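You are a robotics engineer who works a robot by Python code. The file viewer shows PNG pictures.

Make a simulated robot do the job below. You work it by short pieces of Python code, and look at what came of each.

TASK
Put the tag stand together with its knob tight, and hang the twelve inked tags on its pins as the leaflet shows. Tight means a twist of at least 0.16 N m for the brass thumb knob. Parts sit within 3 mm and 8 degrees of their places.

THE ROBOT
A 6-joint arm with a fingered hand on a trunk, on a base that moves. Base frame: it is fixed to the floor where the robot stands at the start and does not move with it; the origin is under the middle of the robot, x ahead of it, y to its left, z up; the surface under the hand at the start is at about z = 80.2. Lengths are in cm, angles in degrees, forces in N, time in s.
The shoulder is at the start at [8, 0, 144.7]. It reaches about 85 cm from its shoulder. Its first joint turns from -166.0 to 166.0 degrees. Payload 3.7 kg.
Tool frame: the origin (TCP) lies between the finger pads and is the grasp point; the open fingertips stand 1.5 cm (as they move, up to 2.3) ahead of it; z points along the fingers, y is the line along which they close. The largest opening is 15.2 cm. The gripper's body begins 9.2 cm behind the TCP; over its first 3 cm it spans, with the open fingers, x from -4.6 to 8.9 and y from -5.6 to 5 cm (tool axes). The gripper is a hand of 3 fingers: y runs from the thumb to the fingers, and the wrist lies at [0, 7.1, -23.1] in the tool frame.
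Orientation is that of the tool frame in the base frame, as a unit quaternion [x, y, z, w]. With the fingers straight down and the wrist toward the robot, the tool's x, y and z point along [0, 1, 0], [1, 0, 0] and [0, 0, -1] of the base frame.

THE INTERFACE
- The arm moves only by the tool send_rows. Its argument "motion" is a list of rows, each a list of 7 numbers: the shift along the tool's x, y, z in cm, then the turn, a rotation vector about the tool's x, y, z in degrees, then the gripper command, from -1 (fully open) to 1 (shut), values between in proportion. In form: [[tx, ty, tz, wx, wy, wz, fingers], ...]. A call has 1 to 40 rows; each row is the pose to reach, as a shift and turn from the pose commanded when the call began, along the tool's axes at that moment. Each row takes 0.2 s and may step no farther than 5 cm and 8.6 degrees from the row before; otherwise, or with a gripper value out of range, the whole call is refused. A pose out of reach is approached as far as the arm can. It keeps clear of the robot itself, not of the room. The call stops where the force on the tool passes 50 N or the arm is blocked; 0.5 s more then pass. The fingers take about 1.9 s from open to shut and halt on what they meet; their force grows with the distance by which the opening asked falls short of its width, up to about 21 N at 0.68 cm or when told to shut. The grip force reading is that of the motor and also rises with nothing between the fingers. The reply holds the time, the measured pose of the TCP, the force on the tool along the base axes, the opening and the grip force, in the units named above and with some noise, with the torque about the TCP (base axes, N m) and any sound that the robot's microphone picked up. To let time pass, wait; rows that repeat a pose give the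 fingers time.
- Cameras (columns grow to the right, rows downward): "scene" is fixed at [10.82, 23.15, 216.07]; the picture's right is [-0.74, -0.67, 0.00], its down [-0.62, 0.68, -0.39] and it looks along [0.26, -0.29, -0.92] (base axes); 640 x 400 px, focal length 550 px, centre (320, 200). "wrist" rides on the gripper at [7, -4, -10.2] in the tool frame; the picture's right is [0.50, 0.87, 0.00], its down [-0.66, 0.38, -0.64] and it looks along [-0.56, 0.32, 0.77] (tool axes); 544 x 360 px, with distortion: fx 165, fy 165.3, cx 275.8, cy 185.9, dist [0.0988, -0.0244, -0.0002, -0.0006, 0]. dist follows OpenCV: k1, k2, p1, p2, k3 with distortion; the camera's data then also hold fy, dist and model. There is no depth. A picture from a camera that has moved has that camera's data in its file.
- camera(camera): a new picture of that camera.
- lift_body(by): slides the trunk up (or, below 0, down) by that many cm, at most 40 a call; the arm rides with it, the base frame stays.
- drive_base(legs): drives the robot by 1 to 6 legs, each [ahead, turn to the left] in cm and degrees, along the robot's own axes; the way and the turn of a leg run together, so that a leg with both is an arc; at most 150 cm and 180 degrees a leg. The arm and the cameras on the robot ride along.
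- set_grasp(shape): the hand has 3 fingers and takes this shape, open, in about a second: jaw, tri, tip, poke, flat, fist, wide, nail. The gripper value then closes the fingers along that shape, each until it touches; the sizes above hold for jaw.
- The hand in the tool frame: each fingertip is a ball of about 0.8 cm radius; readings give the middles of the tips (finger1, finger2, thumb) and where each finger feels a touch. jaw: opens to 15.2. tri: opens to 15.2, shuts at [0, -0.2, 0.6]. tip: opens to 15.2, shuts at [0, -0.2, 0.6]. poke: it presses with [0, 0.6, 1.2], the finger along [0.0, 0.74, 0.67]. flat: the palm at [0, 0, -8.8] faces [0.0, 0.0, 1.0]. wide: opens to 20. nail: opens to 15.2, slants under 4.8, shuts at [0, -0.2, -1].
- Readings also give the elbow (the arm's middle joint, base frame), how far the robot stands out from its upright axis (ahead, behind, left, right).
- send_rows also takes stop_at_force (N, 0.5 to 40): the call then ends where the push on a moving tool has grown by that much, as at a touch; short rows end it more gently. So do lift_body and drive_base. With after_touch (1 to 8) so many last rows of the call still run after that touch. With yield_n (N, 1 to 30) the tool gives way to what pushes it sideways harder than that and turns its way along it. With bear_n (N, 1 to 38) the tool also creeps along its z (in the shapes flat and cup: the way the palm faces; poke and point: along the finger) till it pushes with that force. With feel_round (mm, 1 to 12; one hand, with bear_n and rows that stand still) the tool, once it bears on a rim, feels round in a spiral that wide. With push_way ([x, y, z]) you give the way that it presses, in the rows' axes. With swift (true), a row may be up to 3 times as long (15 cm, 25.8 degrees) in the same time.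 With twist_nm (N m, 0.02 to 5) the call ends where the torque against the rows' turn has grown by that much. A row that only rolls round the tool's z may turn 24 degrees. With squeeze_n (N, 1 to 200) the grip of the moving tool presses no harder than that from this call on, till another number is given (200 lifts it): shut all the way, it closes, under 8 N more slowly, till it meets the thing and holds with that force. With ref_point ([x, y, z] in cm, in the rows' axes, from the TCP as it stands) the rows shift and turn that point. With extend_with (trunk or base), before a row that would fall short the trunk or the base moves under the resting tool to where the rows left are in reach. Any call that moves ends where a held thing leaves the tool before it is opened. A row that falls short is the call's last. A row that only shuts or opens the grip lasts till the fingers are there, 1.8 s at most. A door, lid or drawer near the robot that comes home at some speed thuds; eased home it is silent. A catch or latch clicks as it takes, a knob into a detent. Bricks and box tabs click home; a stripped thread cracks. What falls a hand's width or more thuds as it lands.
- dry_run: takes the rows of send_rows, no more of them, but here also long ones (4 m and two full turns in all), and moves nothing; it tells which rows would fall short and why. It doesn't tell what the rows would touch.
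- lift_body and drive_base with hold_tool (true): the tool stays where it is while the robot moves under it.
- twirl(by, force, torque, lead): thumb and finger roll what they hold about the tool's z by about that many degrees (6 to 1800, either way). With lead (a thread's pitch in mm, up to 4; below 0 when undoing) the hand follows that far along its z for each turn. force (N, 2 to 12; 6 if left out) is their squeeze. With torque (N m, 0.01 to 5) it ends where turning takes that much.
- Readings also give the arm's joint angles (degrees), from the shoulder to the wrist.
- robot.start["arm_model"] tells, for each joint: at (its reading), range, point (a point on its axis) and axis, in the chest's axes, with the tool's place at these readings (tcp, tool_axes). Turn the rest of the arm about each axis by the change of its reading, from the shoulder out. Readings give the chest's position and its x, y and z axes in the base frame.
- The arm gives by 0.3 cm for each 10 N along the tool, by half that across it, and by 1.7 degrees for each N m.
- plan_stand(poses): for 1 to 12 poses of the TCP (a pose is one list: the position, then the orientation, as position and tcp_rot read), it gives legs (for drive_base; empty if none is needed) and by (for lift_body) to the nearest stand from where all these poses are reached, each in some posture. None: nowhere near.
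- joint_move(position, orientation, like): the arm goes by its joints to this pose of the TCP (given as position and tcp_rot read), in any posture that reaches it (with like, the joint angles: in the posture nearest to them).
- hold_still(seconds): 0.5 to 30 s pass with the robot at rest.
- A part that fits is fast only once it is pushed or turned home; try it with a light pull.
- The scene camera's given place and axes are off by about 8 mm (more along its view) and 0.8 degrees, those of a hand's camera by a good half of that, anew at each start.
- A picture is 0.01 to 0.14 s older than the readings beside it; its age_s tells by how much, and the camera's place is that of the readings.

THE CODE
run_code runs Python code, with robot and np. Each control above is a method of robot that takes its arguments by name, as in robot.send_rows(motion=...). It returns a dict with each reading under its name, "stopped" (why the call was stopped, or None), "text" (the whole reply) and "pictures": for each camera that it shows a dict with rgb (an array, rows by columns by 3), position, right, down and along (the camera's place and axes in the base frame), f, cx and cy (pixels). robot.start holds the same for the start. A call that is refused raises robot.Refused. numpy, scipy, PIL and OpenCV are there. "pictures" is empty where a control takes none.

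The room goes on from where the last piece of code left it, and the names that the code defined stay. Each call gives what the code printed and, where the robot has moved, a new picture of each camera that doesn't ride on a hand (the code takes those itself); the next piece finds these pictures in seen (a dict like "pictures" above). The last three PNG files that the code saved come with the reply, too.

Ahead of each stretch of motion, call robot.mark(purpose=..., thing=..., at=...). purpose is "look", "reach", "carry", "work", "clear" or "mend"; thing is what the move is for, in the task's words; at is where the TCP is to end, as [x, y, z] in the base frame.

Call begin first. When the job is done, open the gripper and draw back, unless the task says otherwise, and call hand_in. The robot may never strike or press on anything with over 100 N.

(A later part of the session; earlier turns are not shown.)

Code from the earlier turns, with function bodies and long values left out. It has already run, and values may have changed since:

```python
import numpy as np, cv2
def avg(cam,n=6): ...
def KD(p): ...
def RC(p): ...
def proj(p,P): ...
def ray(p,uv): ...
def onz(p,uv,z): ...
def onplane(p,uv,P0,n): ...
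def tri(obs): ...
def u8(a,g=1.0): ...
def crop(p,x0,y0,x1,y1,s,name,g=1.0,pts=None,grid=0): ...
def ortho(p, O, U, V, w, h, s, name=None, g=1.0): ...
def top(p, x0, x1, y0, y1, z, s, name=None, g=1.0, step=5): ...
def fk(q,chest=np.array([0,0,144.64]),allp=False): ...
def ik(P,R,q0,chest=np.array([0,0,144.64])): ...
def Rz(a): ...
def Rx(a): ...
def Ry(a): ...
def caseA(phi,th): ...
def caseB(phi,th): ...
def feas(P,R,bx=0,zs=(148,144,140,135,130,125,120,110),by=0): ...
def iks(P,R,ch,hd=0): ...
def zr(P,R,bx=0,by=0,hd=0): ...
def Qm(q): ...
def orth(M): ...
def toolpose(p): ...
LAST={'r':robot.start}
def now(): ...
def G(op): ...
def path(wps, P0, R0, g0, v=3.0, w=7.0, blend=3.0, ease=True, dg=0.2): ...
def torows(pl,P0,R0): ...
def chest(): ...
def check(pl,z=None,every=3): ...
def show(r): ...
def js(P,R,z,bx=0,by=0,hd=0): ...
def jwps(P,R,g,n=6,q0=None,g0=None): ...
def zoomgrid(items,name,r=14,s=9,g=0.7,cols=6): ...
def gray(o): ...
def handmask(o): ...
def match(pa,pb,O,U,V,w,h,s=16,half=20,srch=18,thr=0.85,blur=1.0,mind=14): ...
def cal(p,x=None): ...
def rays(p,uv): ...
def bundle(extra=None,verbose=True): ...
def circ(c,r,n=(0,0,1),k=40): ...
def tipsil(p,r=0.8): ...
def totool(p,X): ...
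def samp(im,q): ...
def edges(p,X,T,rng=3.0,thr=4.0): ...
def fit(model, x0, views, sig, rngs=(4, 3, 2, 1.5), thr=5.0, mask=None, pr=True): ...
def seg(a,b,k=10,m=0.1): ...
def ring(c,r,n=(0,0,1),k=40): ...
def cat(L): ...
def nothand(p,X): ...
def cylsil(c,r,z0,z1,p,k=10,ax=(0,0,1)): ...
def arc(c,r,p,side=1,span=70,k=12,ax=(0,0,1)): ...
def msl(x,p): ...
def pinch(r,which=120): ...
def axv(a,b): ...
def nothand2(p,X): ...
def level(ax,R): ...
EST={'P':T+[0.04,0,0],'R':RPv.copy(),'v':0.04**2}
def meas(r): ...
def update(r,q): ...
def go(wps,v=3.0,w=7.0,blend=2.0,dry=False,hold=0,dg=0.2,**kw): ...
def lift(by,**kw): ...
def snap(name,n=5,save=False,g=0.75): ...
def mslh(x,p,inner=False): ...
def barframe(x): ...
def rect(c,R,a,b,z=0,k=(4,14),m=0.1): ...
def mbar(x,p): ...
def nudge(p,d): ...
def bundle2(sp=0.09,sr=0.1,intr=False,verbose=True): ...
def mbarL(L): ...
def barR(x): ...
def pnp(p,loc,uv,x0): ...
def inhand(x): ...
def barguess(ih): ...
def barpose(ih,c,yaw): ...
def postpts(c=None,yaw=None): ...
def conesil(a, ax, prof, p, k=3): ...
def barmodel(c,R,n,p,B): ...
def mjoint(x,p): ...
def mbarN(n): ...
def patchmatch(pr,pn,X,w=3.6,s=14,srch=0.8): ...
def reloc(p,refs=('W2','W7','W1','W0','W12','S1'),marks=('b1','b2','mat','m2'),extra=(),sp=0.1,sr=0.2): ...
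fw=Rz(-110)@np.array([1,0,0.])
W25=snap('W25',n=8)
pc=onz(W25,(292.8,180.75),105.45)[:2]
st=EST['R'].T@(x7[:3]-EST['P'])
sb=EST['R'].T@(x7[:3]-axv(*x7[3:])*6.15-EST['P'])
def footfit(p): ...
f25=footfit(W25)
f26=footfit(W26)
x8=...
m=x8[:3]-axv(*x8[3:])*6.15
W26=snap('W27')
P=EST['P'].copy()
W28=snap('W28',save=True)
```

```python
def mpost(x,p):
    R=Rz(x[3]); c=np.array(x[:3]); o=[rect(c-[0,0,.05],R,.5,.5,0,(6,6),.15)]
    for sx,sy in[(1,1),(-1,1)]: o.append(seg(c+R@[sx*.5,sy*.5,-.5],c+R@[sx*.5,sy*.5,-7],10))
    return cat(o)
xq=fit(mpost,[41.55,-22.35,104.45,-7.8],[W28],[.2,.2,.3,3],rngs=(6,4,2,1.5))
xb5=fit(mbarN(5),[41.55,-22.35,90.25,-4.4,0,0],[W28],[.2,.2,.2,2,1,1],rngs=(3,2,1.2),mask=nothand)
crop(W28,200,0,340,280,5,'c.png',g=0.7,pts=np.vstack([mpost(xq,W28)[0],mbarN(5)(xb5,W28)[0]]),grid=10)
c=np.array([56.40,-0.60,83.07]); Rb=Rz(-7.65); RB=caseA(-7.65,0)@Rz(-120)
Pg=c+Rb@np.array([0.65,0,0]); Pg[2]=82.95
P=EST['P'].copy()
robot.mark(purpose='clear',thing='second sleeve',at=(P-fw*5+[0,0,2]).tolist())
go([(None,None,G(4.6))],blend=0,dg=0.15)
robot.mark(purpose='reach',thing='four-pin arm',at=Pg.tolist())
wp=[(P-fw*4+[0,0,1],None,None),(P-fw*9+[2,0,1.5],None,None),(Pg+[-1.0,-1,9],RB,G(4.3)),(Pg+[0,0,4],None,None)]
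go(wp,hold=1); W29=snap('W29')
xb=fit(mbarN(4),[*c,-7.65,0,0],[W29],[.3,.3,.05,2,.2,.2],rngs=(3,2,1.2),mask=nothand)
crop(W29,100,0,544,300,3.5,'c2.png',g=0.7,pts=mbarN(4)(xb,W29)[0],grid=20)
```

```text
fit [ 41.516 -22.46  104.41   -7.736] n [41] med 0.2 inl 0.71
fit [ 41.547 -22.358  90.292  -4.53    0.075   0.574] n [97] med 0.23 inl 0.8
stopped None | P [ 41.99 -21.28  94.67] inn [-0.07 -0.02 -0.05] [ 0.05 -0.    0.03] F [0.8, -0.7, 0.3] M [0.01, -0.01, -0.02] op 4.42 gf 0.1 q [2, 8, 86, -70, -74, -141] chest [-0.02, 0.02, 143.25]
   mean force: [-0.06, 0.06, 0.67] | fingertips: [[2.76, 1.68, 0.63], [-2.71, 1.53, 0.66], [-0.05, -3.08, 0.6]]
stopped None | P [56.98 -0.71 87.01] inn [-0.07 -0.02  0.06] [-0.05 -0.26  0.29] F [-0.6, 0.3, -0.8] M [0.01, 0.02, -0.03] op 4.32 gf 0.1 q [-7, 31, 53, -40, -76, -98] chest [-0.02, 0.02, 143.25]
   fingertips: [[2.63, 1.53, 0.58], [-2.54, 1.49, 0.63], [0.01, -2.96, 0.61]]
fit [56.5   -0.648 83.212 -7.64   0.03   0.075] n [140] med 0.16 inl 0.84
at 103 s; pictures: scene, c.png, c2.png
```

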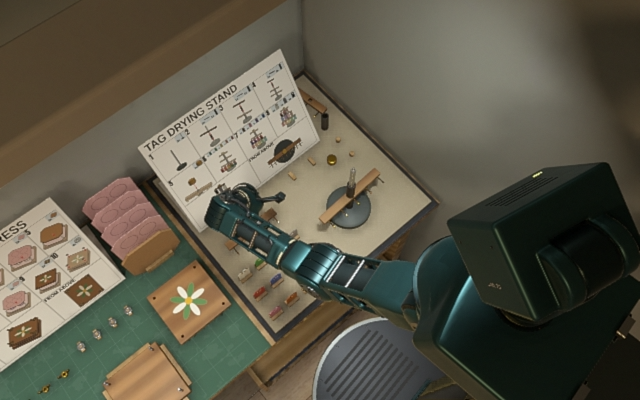

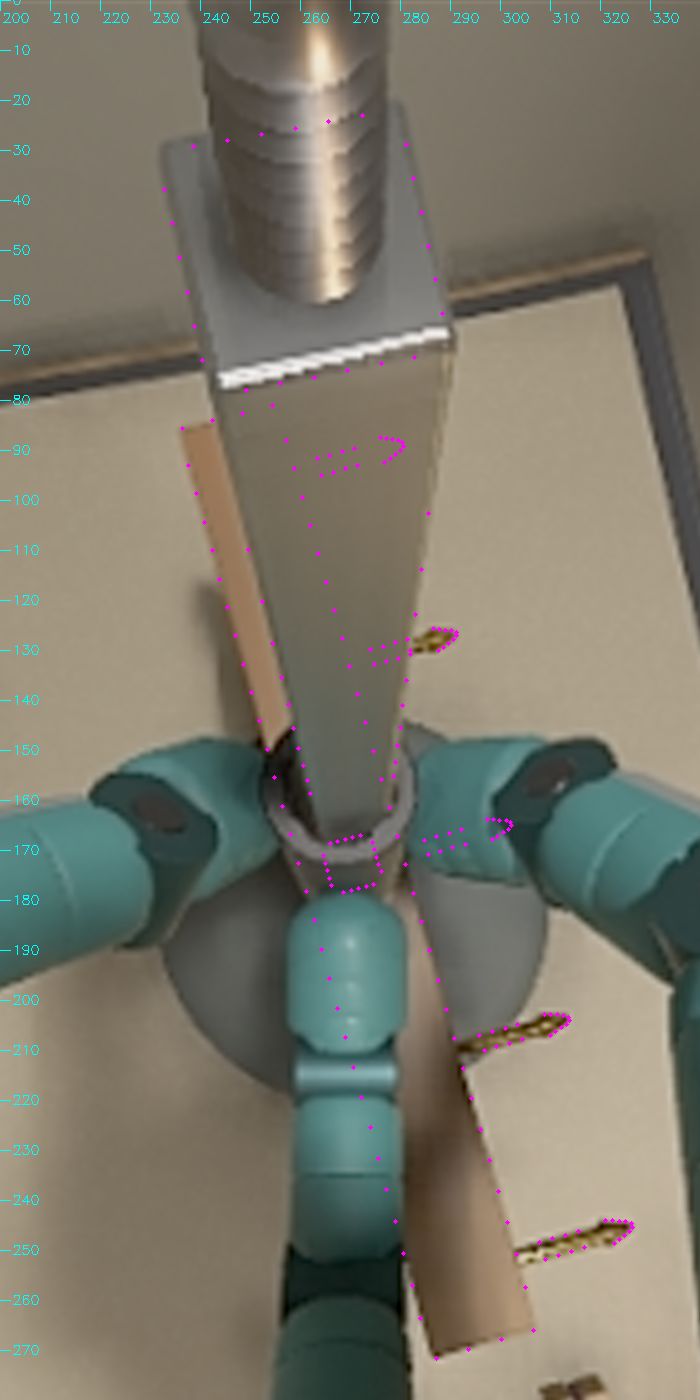

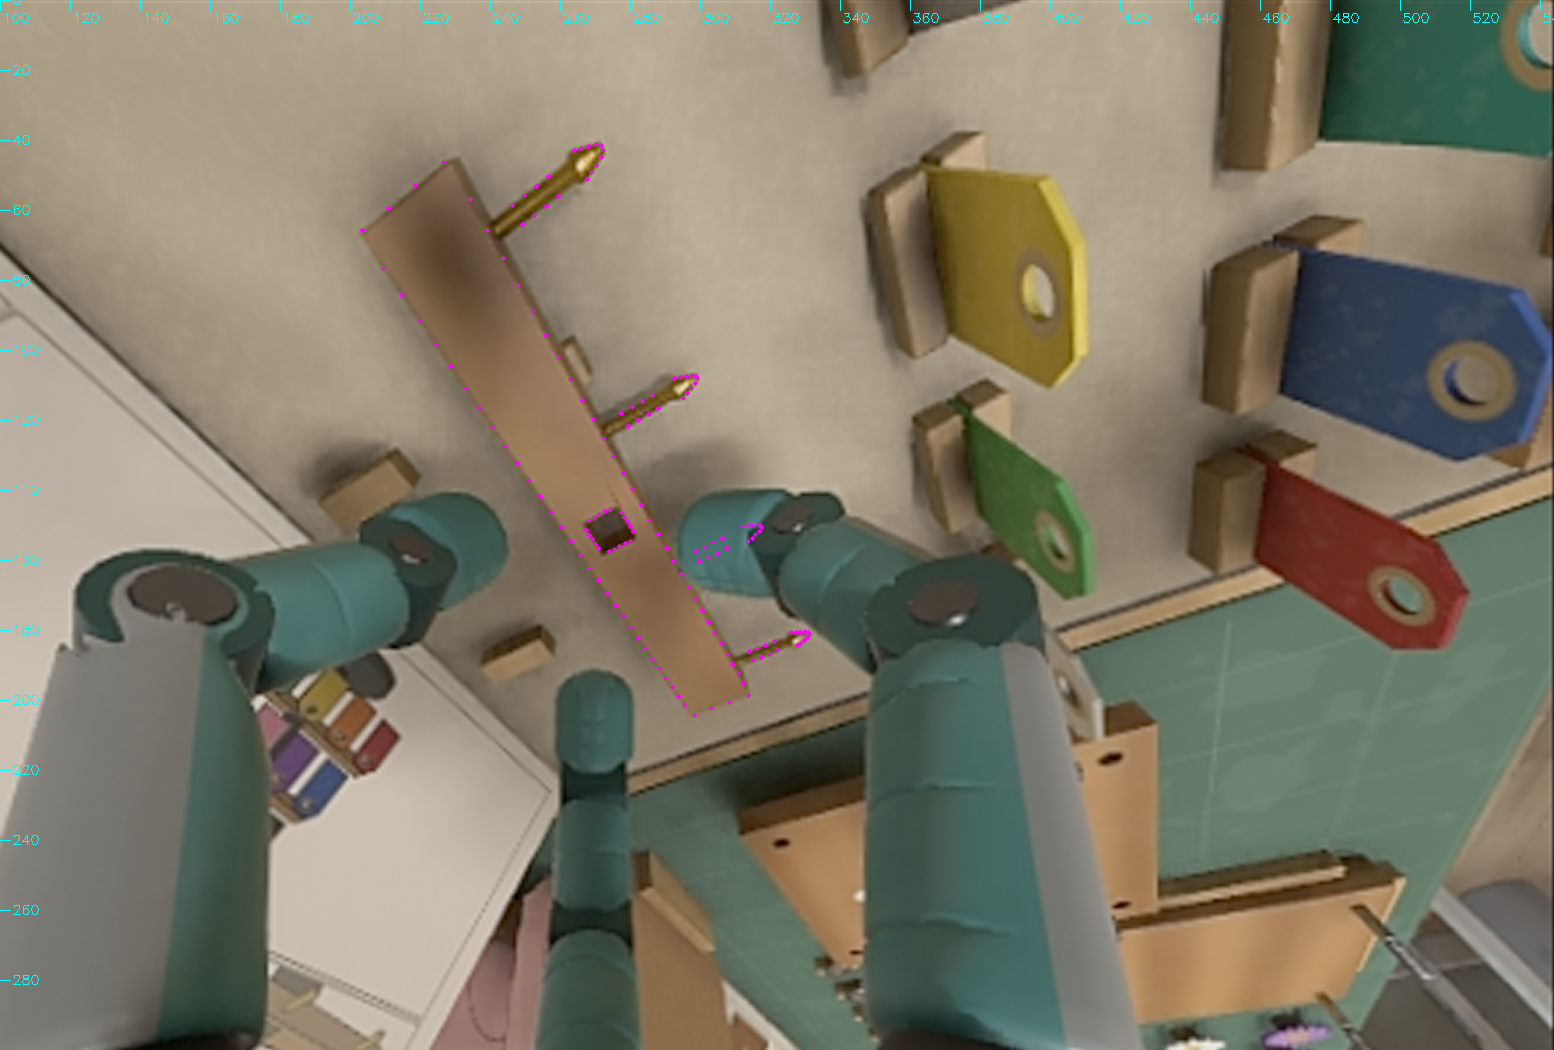

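```python
c=xb[:3]; Rb=Rz(xb[3])
Pg=c+Rb@np.array([0.72,0,0]); Pg[2]=83.05
go([(Pg+[0,0,1.8],RB,None),(Pg,None,None)],v=0.8,blend=1.0)
go([(None,None,G(1.8))],blend=0,dg=0.1,hold=3,squeeze_n=7)
robot.mark(purpose='carry',thing='four-pin arm',at=[42.2,-22.5,97.3])
lift(3.5); W30=snap('W30')
xb=fit(mbarN(4),[*(c+[0,0,3.6]),xb[3],0,0],[W30],[.3,.3,.3,2,3,3],rngs=(4,3,2,1.2),mask=nothand)
crop(W30,150,0,420,260,4,'c.png',g=0.7,pts=mbarN(4)(xb,W30)[0],grid=10)
```

```text
stopped None | P [57.18 -0.69 83.1 ] inn [-0.06  0.09  0.09] [ 0.01 -0.15 -0.22] F [0.0, 0.7, -0.5] M [-0.01, -0.02, -0.05] op 4.32 gf 0.1 q [-7, 37, 34, -43, -66, -88] chest [-0.0, 0.02, 143.25]
   fingertips: [[2.63, 1.53, 0.58], [-2.54, 1.49, 0.63], [0.01, -2.96, 0.61]]
stopped None | P [57.18 -0.68 83.12] inn [-0.02  0.04  0.07] [-0.04 -0.1  -0.05] F [-0.1, 0.2, 0.4] M [0.03, -0.01, -0.01] op 3.33 gf 6.7 q [-7, 37, 34, -43, -66, -88] chest [-0.01, 0.02, 143.25]
   mean force: [-0.04, 0.03, 0.22] | fingertips: [[2.13, 1.22, 0.42], [-1.65, 0.99, 0.45], [-0.03, -2.11, 0.45]] | touch: [[1.6, 0.89, 0.5], [-1.09, 1.23, 0.4], [0.58, -1.8, 0.37]]
stopped None | P [57.3  -0.72 86.52] inn [ 0.18 -0.06 -0.15] [-0.08 -0.07 -0.12] F [0.8, -0.2, -1.1] M [-0.01, 0.0, -0.02] op 3.33 gf 7.1 q [-7, 36, 36, -43, -67, -89] chest [-0.03, -0.02, 146.48]
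   fingertips: [[2.13, 1.22, 0.42], [-1.65, 0.99, 0.45], [-0.03, -2.11, 0.45]] | touch: [[1.64, 0.86, 0.54], [-1.12, 1.32, 0.33], [0.51, -1.78, 0.39]]
fit [56.516 -0.66  86.596 -6.964 -0.701 -2.698] n [132] med 0.11 inl 0.87
at 108 s; pictures: scene, c.png
```

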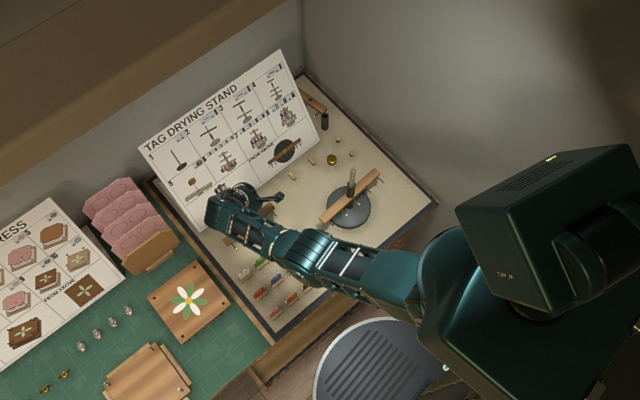

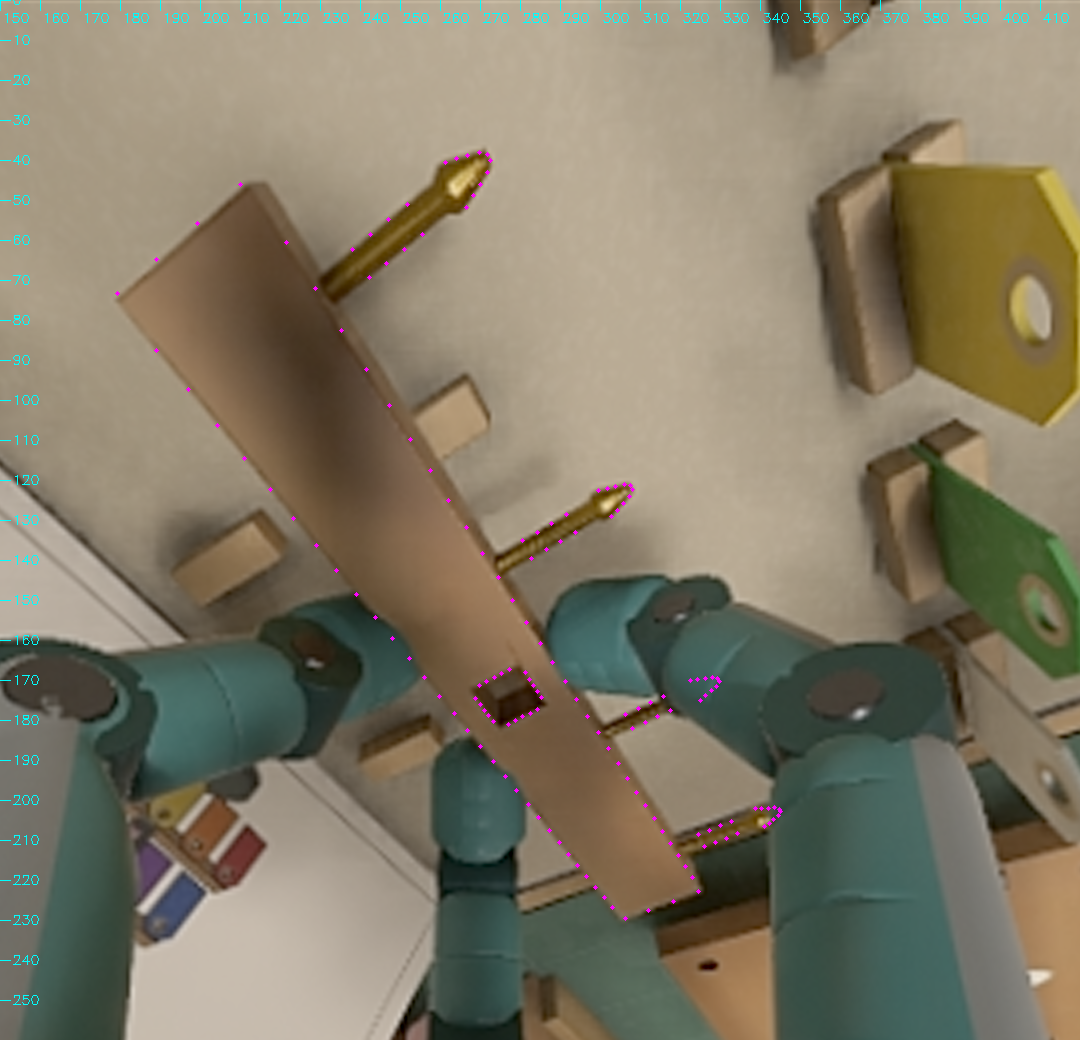

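```python
ih=inhand(xb); POST=np.array([41.45,-22.45]); PYAW=-7.8
Pv,Rv=barpose(ih,np.r_[POST,107.4]+Rz(PYAW)@[1.7,0.8,0],PYAW)
wp=[((55,-4,98),None,None),((50,-12,107.2),Rv,None),(Pv+[1.5,1.5,0.4],Rv,None),(Pv,None,None)]
go(wp,v=2.5,hold=2); W31=snap('W31',n=8)
xb=fit(mbarN(4),barguess(ih),[W31],[.3,.3,.3,2,3,3],rngs=(3,2,1.2),mask=nothand)
u=proj(W31,np.r_[POST,105]); crop(W31,round(u[0])-40,round(u[1])-30,round(u[0])+30,round(u[1])+55,13,'c2.png',g=0.8,pts=np.vstack([postpts(),mbarN(4)(xb,W31)[0]]),grid=10)
```

```text
stopped None | P [ 44.09 -21.89 107.23] inn [ 0.08  0.08 -0.07] [0.05 0.35 0.16] F [-0.4, 0.5, -1.5] M [0.01, -0.01, -0.02] op 3.33 gf 7.2 q [24, 22, 109, -27, -101, -149] chest [-0.06, -0.02, 146.48]
   mean force: [0.23, 0.04, 0.01] | fingertips: [[2.13, 1.22, 0.42], [-1.65, 0.99, 0.45], [-0.03, -2.11, 0.45]] | touch: [[1.55, 0.99, 0.55], [-1.14, 1.26, 0.45], [0.49, -1.75, 0.42]]
fit [ 43.327 -21.825 107.327  -7.508   0.174   0.834] n [131] med 0.16 inl 0.83
at 112 s; pictures: scene, c2.png
```

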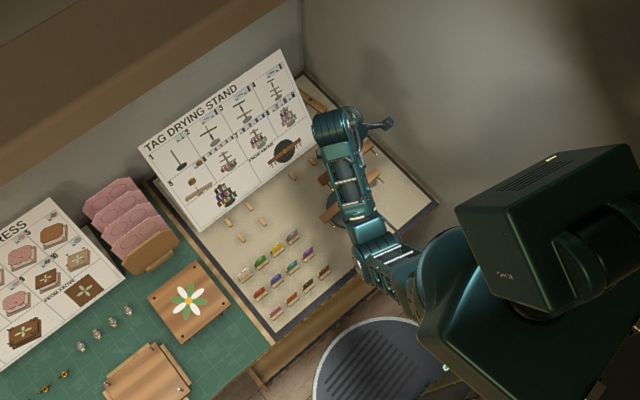

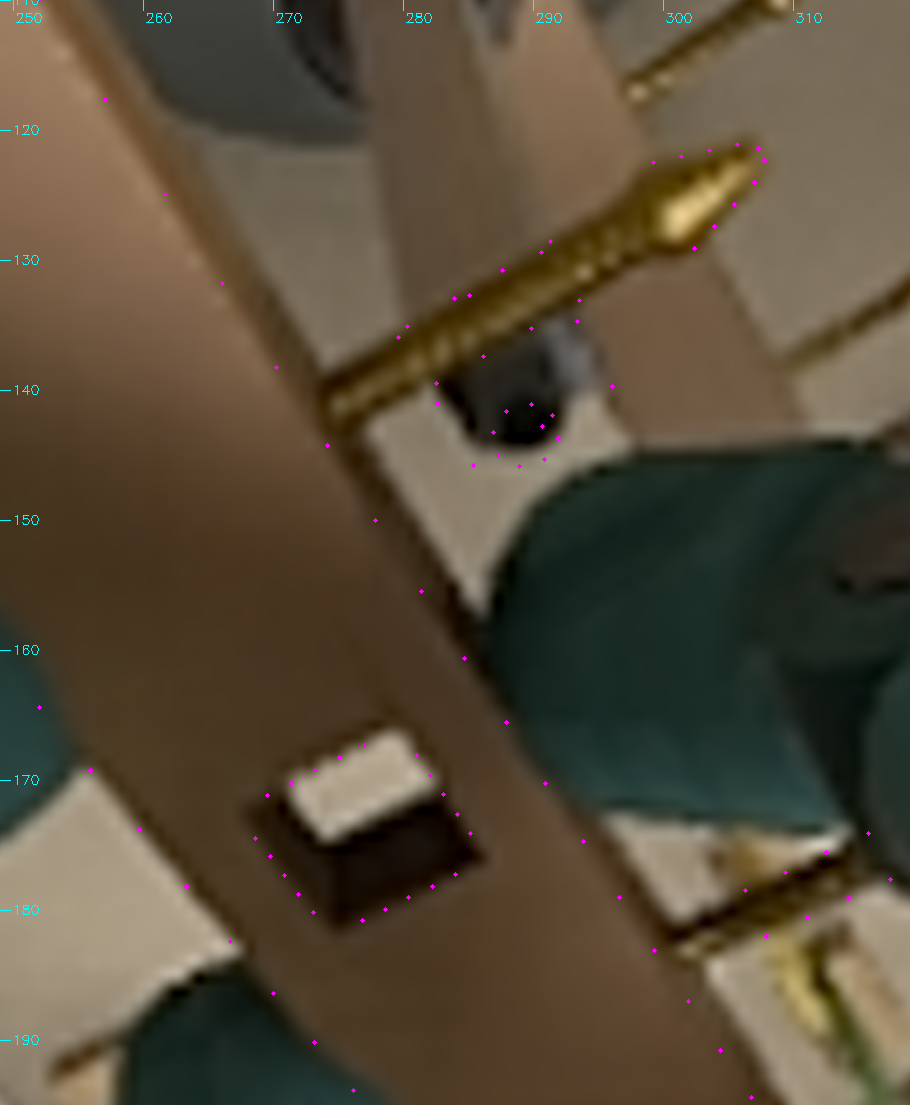

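```python
pc=onz(W31,(288.7,141.8),105.33)[:2]; print(pc)
ih=inhand(xb)
Pa,Ra=barpose(ih,np.r_[pc,107.0],PYAW); Pb,_=barpose(ih,np.r_[pc,105.75],PYAW)
go([(Pa,Ra,None),(Pb,None,None)],v=[1.0,0.4],blend=1.0,hold=1); W32=snap('W32',n=8)
xb=fit(mbarN(4),barguess(ih),[W32],[.3,.3,.3,2,3,3],rngs=(2,1.5,1.2),mask=nothand)
crop(W32,250,150,305,195,20,'c2.png',g=0.8,pts=np.vstack([mbarN(4)(xb,W32)[0],circ(np.r_[xb[:2],105.33],.2,k=12)]),grid=10)
```

```text
[ 41.45148061 -22.49973713]
stopped None | P [ 42.19 -22.56 105.75] inn [-0.04  0.02  0.16] [ 0.13  0.09 -0.2 ] F [-0.3, -0.2, -0.4] M [-0.01, -0.02, -0.01] op 3.33 gf 7.2 q [27, 18, 111, -26, -99, -149] chest [-0.07, -0.03, 146.48]
   fingertips: [[2.13, 1.22, 0.42], [-1.65, 0.99, 0.45], [-0.03, -2.11, 0.45]] | touch: [[1.65, 0.89, 0.46], [-1.0, 1.28, 0.39], [0.54, -1.82, 0.42]]
fit [ 41.426 -22.486 105.846  -7.958  -0.23   -0.113] n [131] med 0.13 inl 0.87
at 113 s; pictures: scene, c2.png
```

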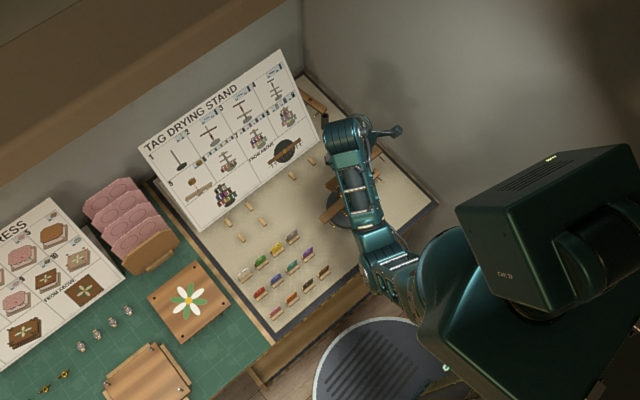

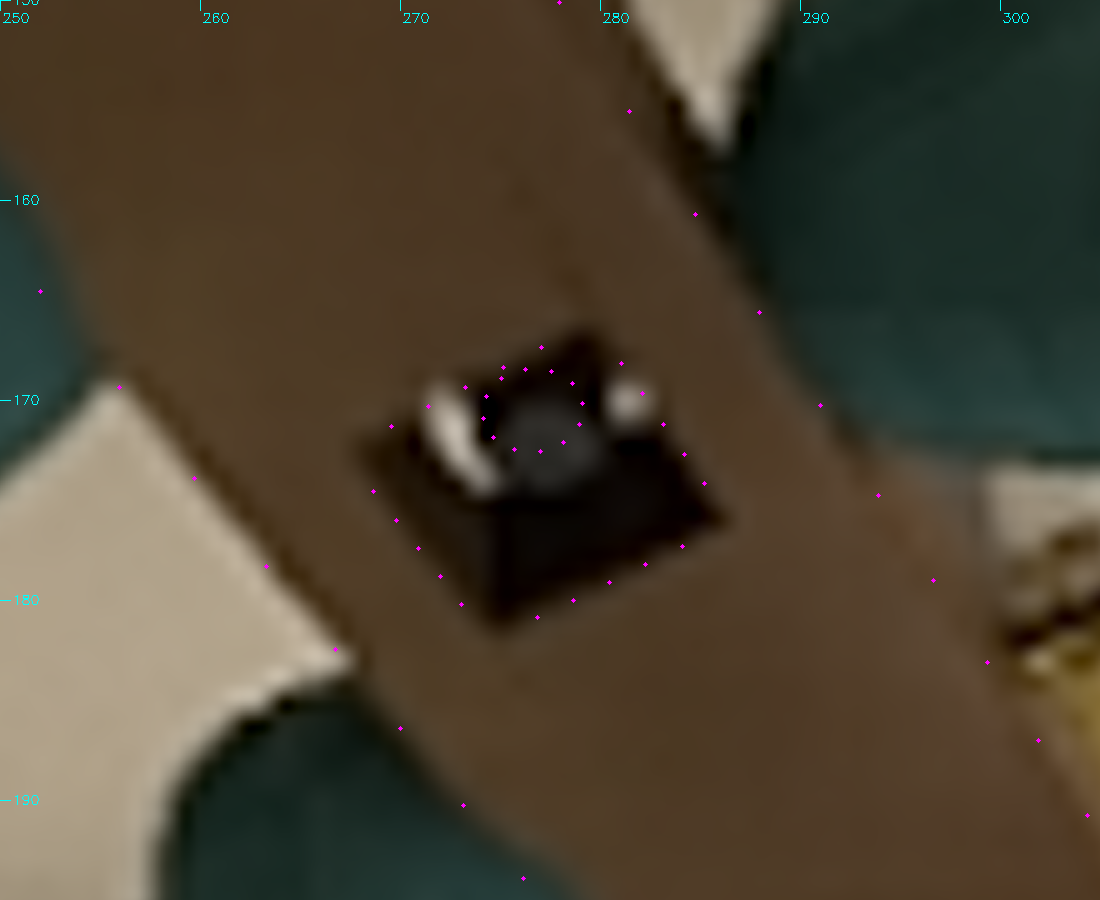

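```python
for z in(105.33,105.45,105.55): print(z,onz(W32,(277.4,172.3),z)[:2]-xb[:2])
d=onz(W32,(277.4,172.3),105.43)[:2]-xb[:2]; P=EST['P'].copy(); ih=inhand(xb)
go([(P+[*d,-0.15],None,None),(P+[*d,-2.2],None,None)],v=0.2,blend=0,stop_at_force=1.8)
if not LAST['r']['stopped']:
    P=EST['P'].copy(); ztop=(P+EST['R']@ih[0])[2]
    go([(P+[0,0,97.3-ztop],None,None)],v=0.5,blend=0,stop_at_force=2.5)
W33=snap('W33',save=True)
xb=fit(mbarN(4),barguess(ih),[W33],[.3,.3,.3,2,3,3],rngs=(2,1.5,1.2),mask=nothand)
```

```text
105.33 [0.05909512 0.17502752]
105.45 [0.01156503 0.10464452]
105.55 [-0.02804338  0.04599202]
stopped None | P [ 42.24 -22.45 103.56] inn [ 0.08 -0.03  0.02] [ 0.15  0.17 -0.17] F [-1.8, 0.5, 0.2] M [-0.01, 0.04, -0.01] op 3.33 gf 4.8 q [26, 16, 109, -26, -95, -147] chest [0.03, 0.05, 146.43]
   fingertips: [[2.13, 1.22, 0.42], [-1.65, 0.99, 0.45], [-0.03, -2.11, 0.45]] | touch: [[1.57, 0.78, 0.54], [-1.08, 1.32, 0.37], [0.51, -1.81, 0.56]]
stopped stopped in row 13: the force on the tool changed by as much as was asked; the commanded pose now lies on the row's line, as far along as the tool got | P [ 42.31 -22.52  97.4 ] inn [ 0.07 -0.07  0.2 ] [ 0.04  0.04 -0.  ] F [-0.1, -0.1, 0.2] M [0.0, -0.02, -0.01] op 3.33 gf 6.4 q [26, 13, 100, -26, -84, -142] chest [0.04, 0.05, 146.43]
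   fingertips: [[2.13, 1.22, 0.42], [-1.65, 0.99, 0.45], [-0.03, -2.11, 0.45]] | touch: [[1.55, 0.94, 0.57], [-1.1, 1.3, 0.42], [0.56, -1.86, 0.55]] | stopped in row 13: the force on the tool changed by as much as was asked; the commanded pose now lies on the row's line, as far along as the tool got
fit [ 41.542 -22.448  97.496  -7.856   0.133   0.25 ] n [120] med 0.17 inl 0.77
at 120 s; pictures: scene, W33.png
```

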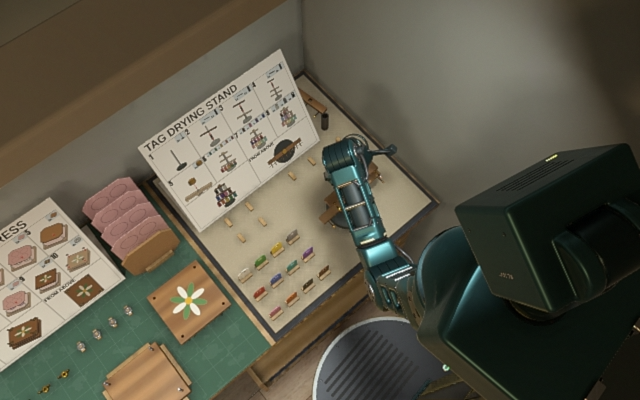

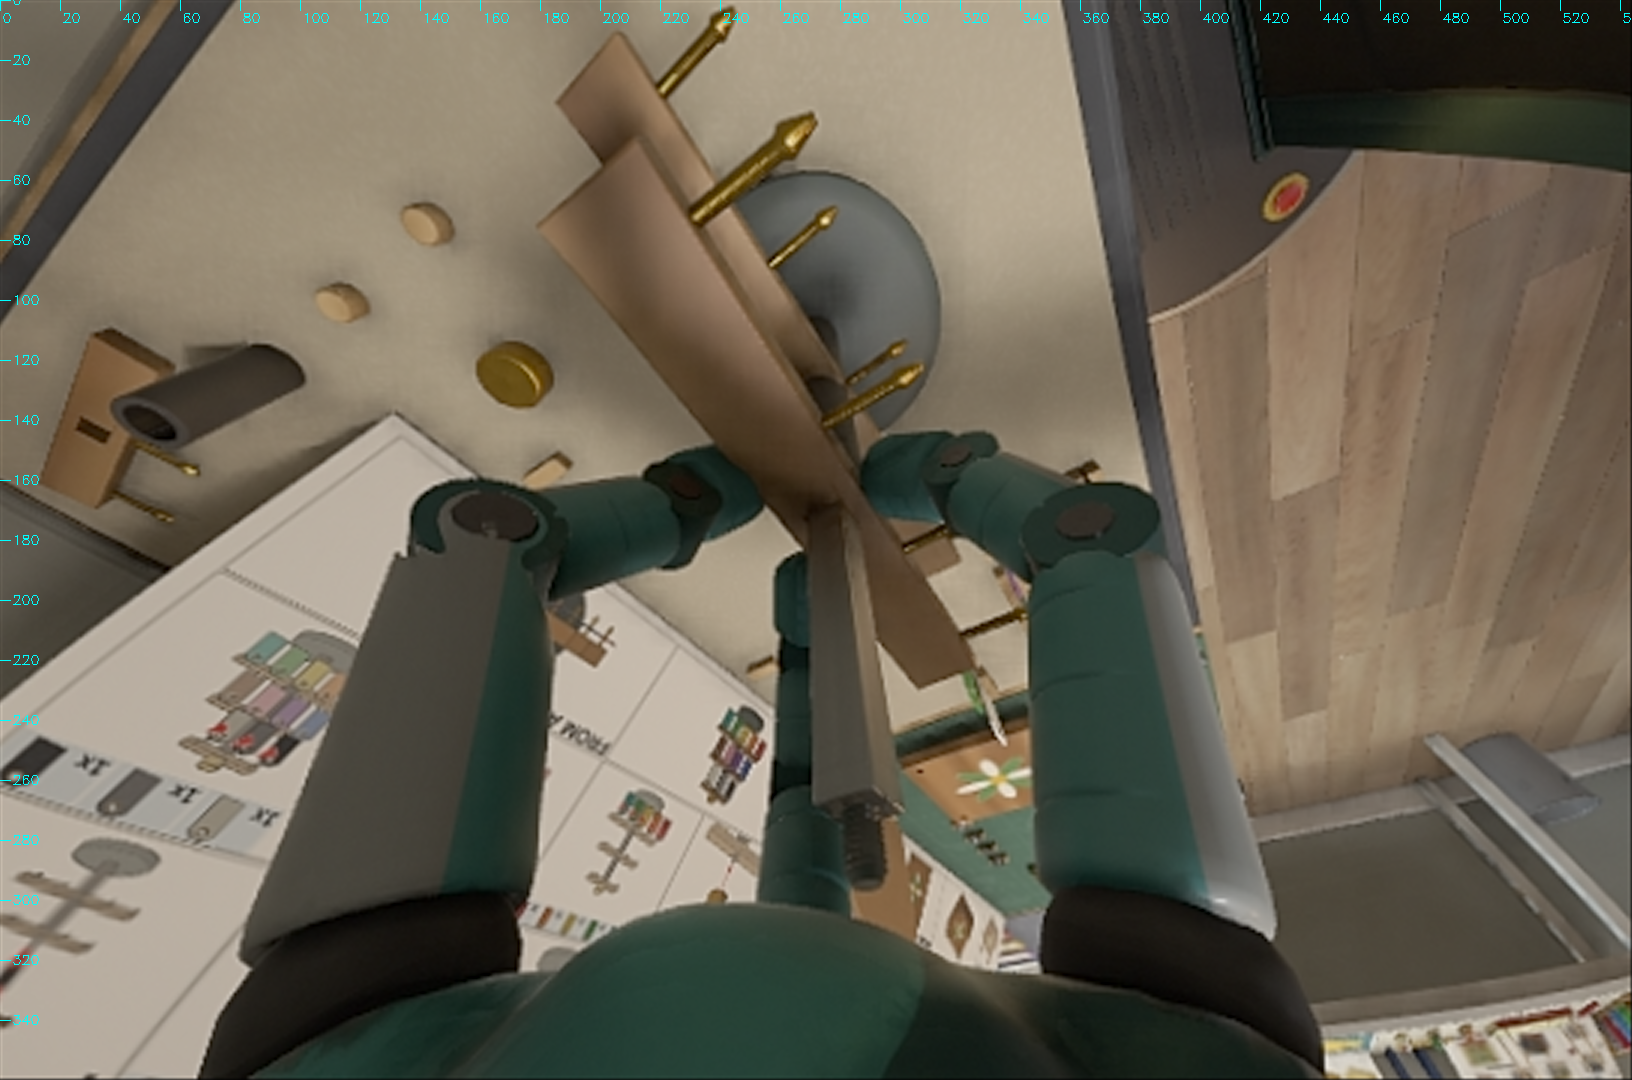

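```python
B4s=xb.copy(); P=EST['P'].copy()
robot.mark(purpose='clear',thing='four-pin arm',at=(P+[0,0,11]).tolist())
go([(None,None,G(4.6)),(P+[0,0,11],None,None)],v=2.0,blend=1.0,dg=0.12)
S2=cal(avg('scene',12)); W34=snap('W34',save=True)
crop(S2,220,190,480,400,6,'c.png',g=0.6,grid=10)
top(S2,-10,70,-70,30,0,14,'t0.png',g=0.6,step=10)
```

```text
stopped None | P [ 42.22 -22.4  108.5 ] inn [-0.14  0.18  0.15] [-0.04 -0.23  0.02] F [0.8, -0.8, -0.4] M [0.01, 0.03, 0.01] op 4.45 gf 0.1 q [26, 20, 115, -27, -104, -152] chest [0.04, 0.05, 146.43]
   fingertips: [[2.73, 1.51, 0.64], [-2.69, 1.57, 0.57], [0.01, -3.04, 0.63]]
at 123 s; pictures: scene, W34.png, c.png, t0.png
```

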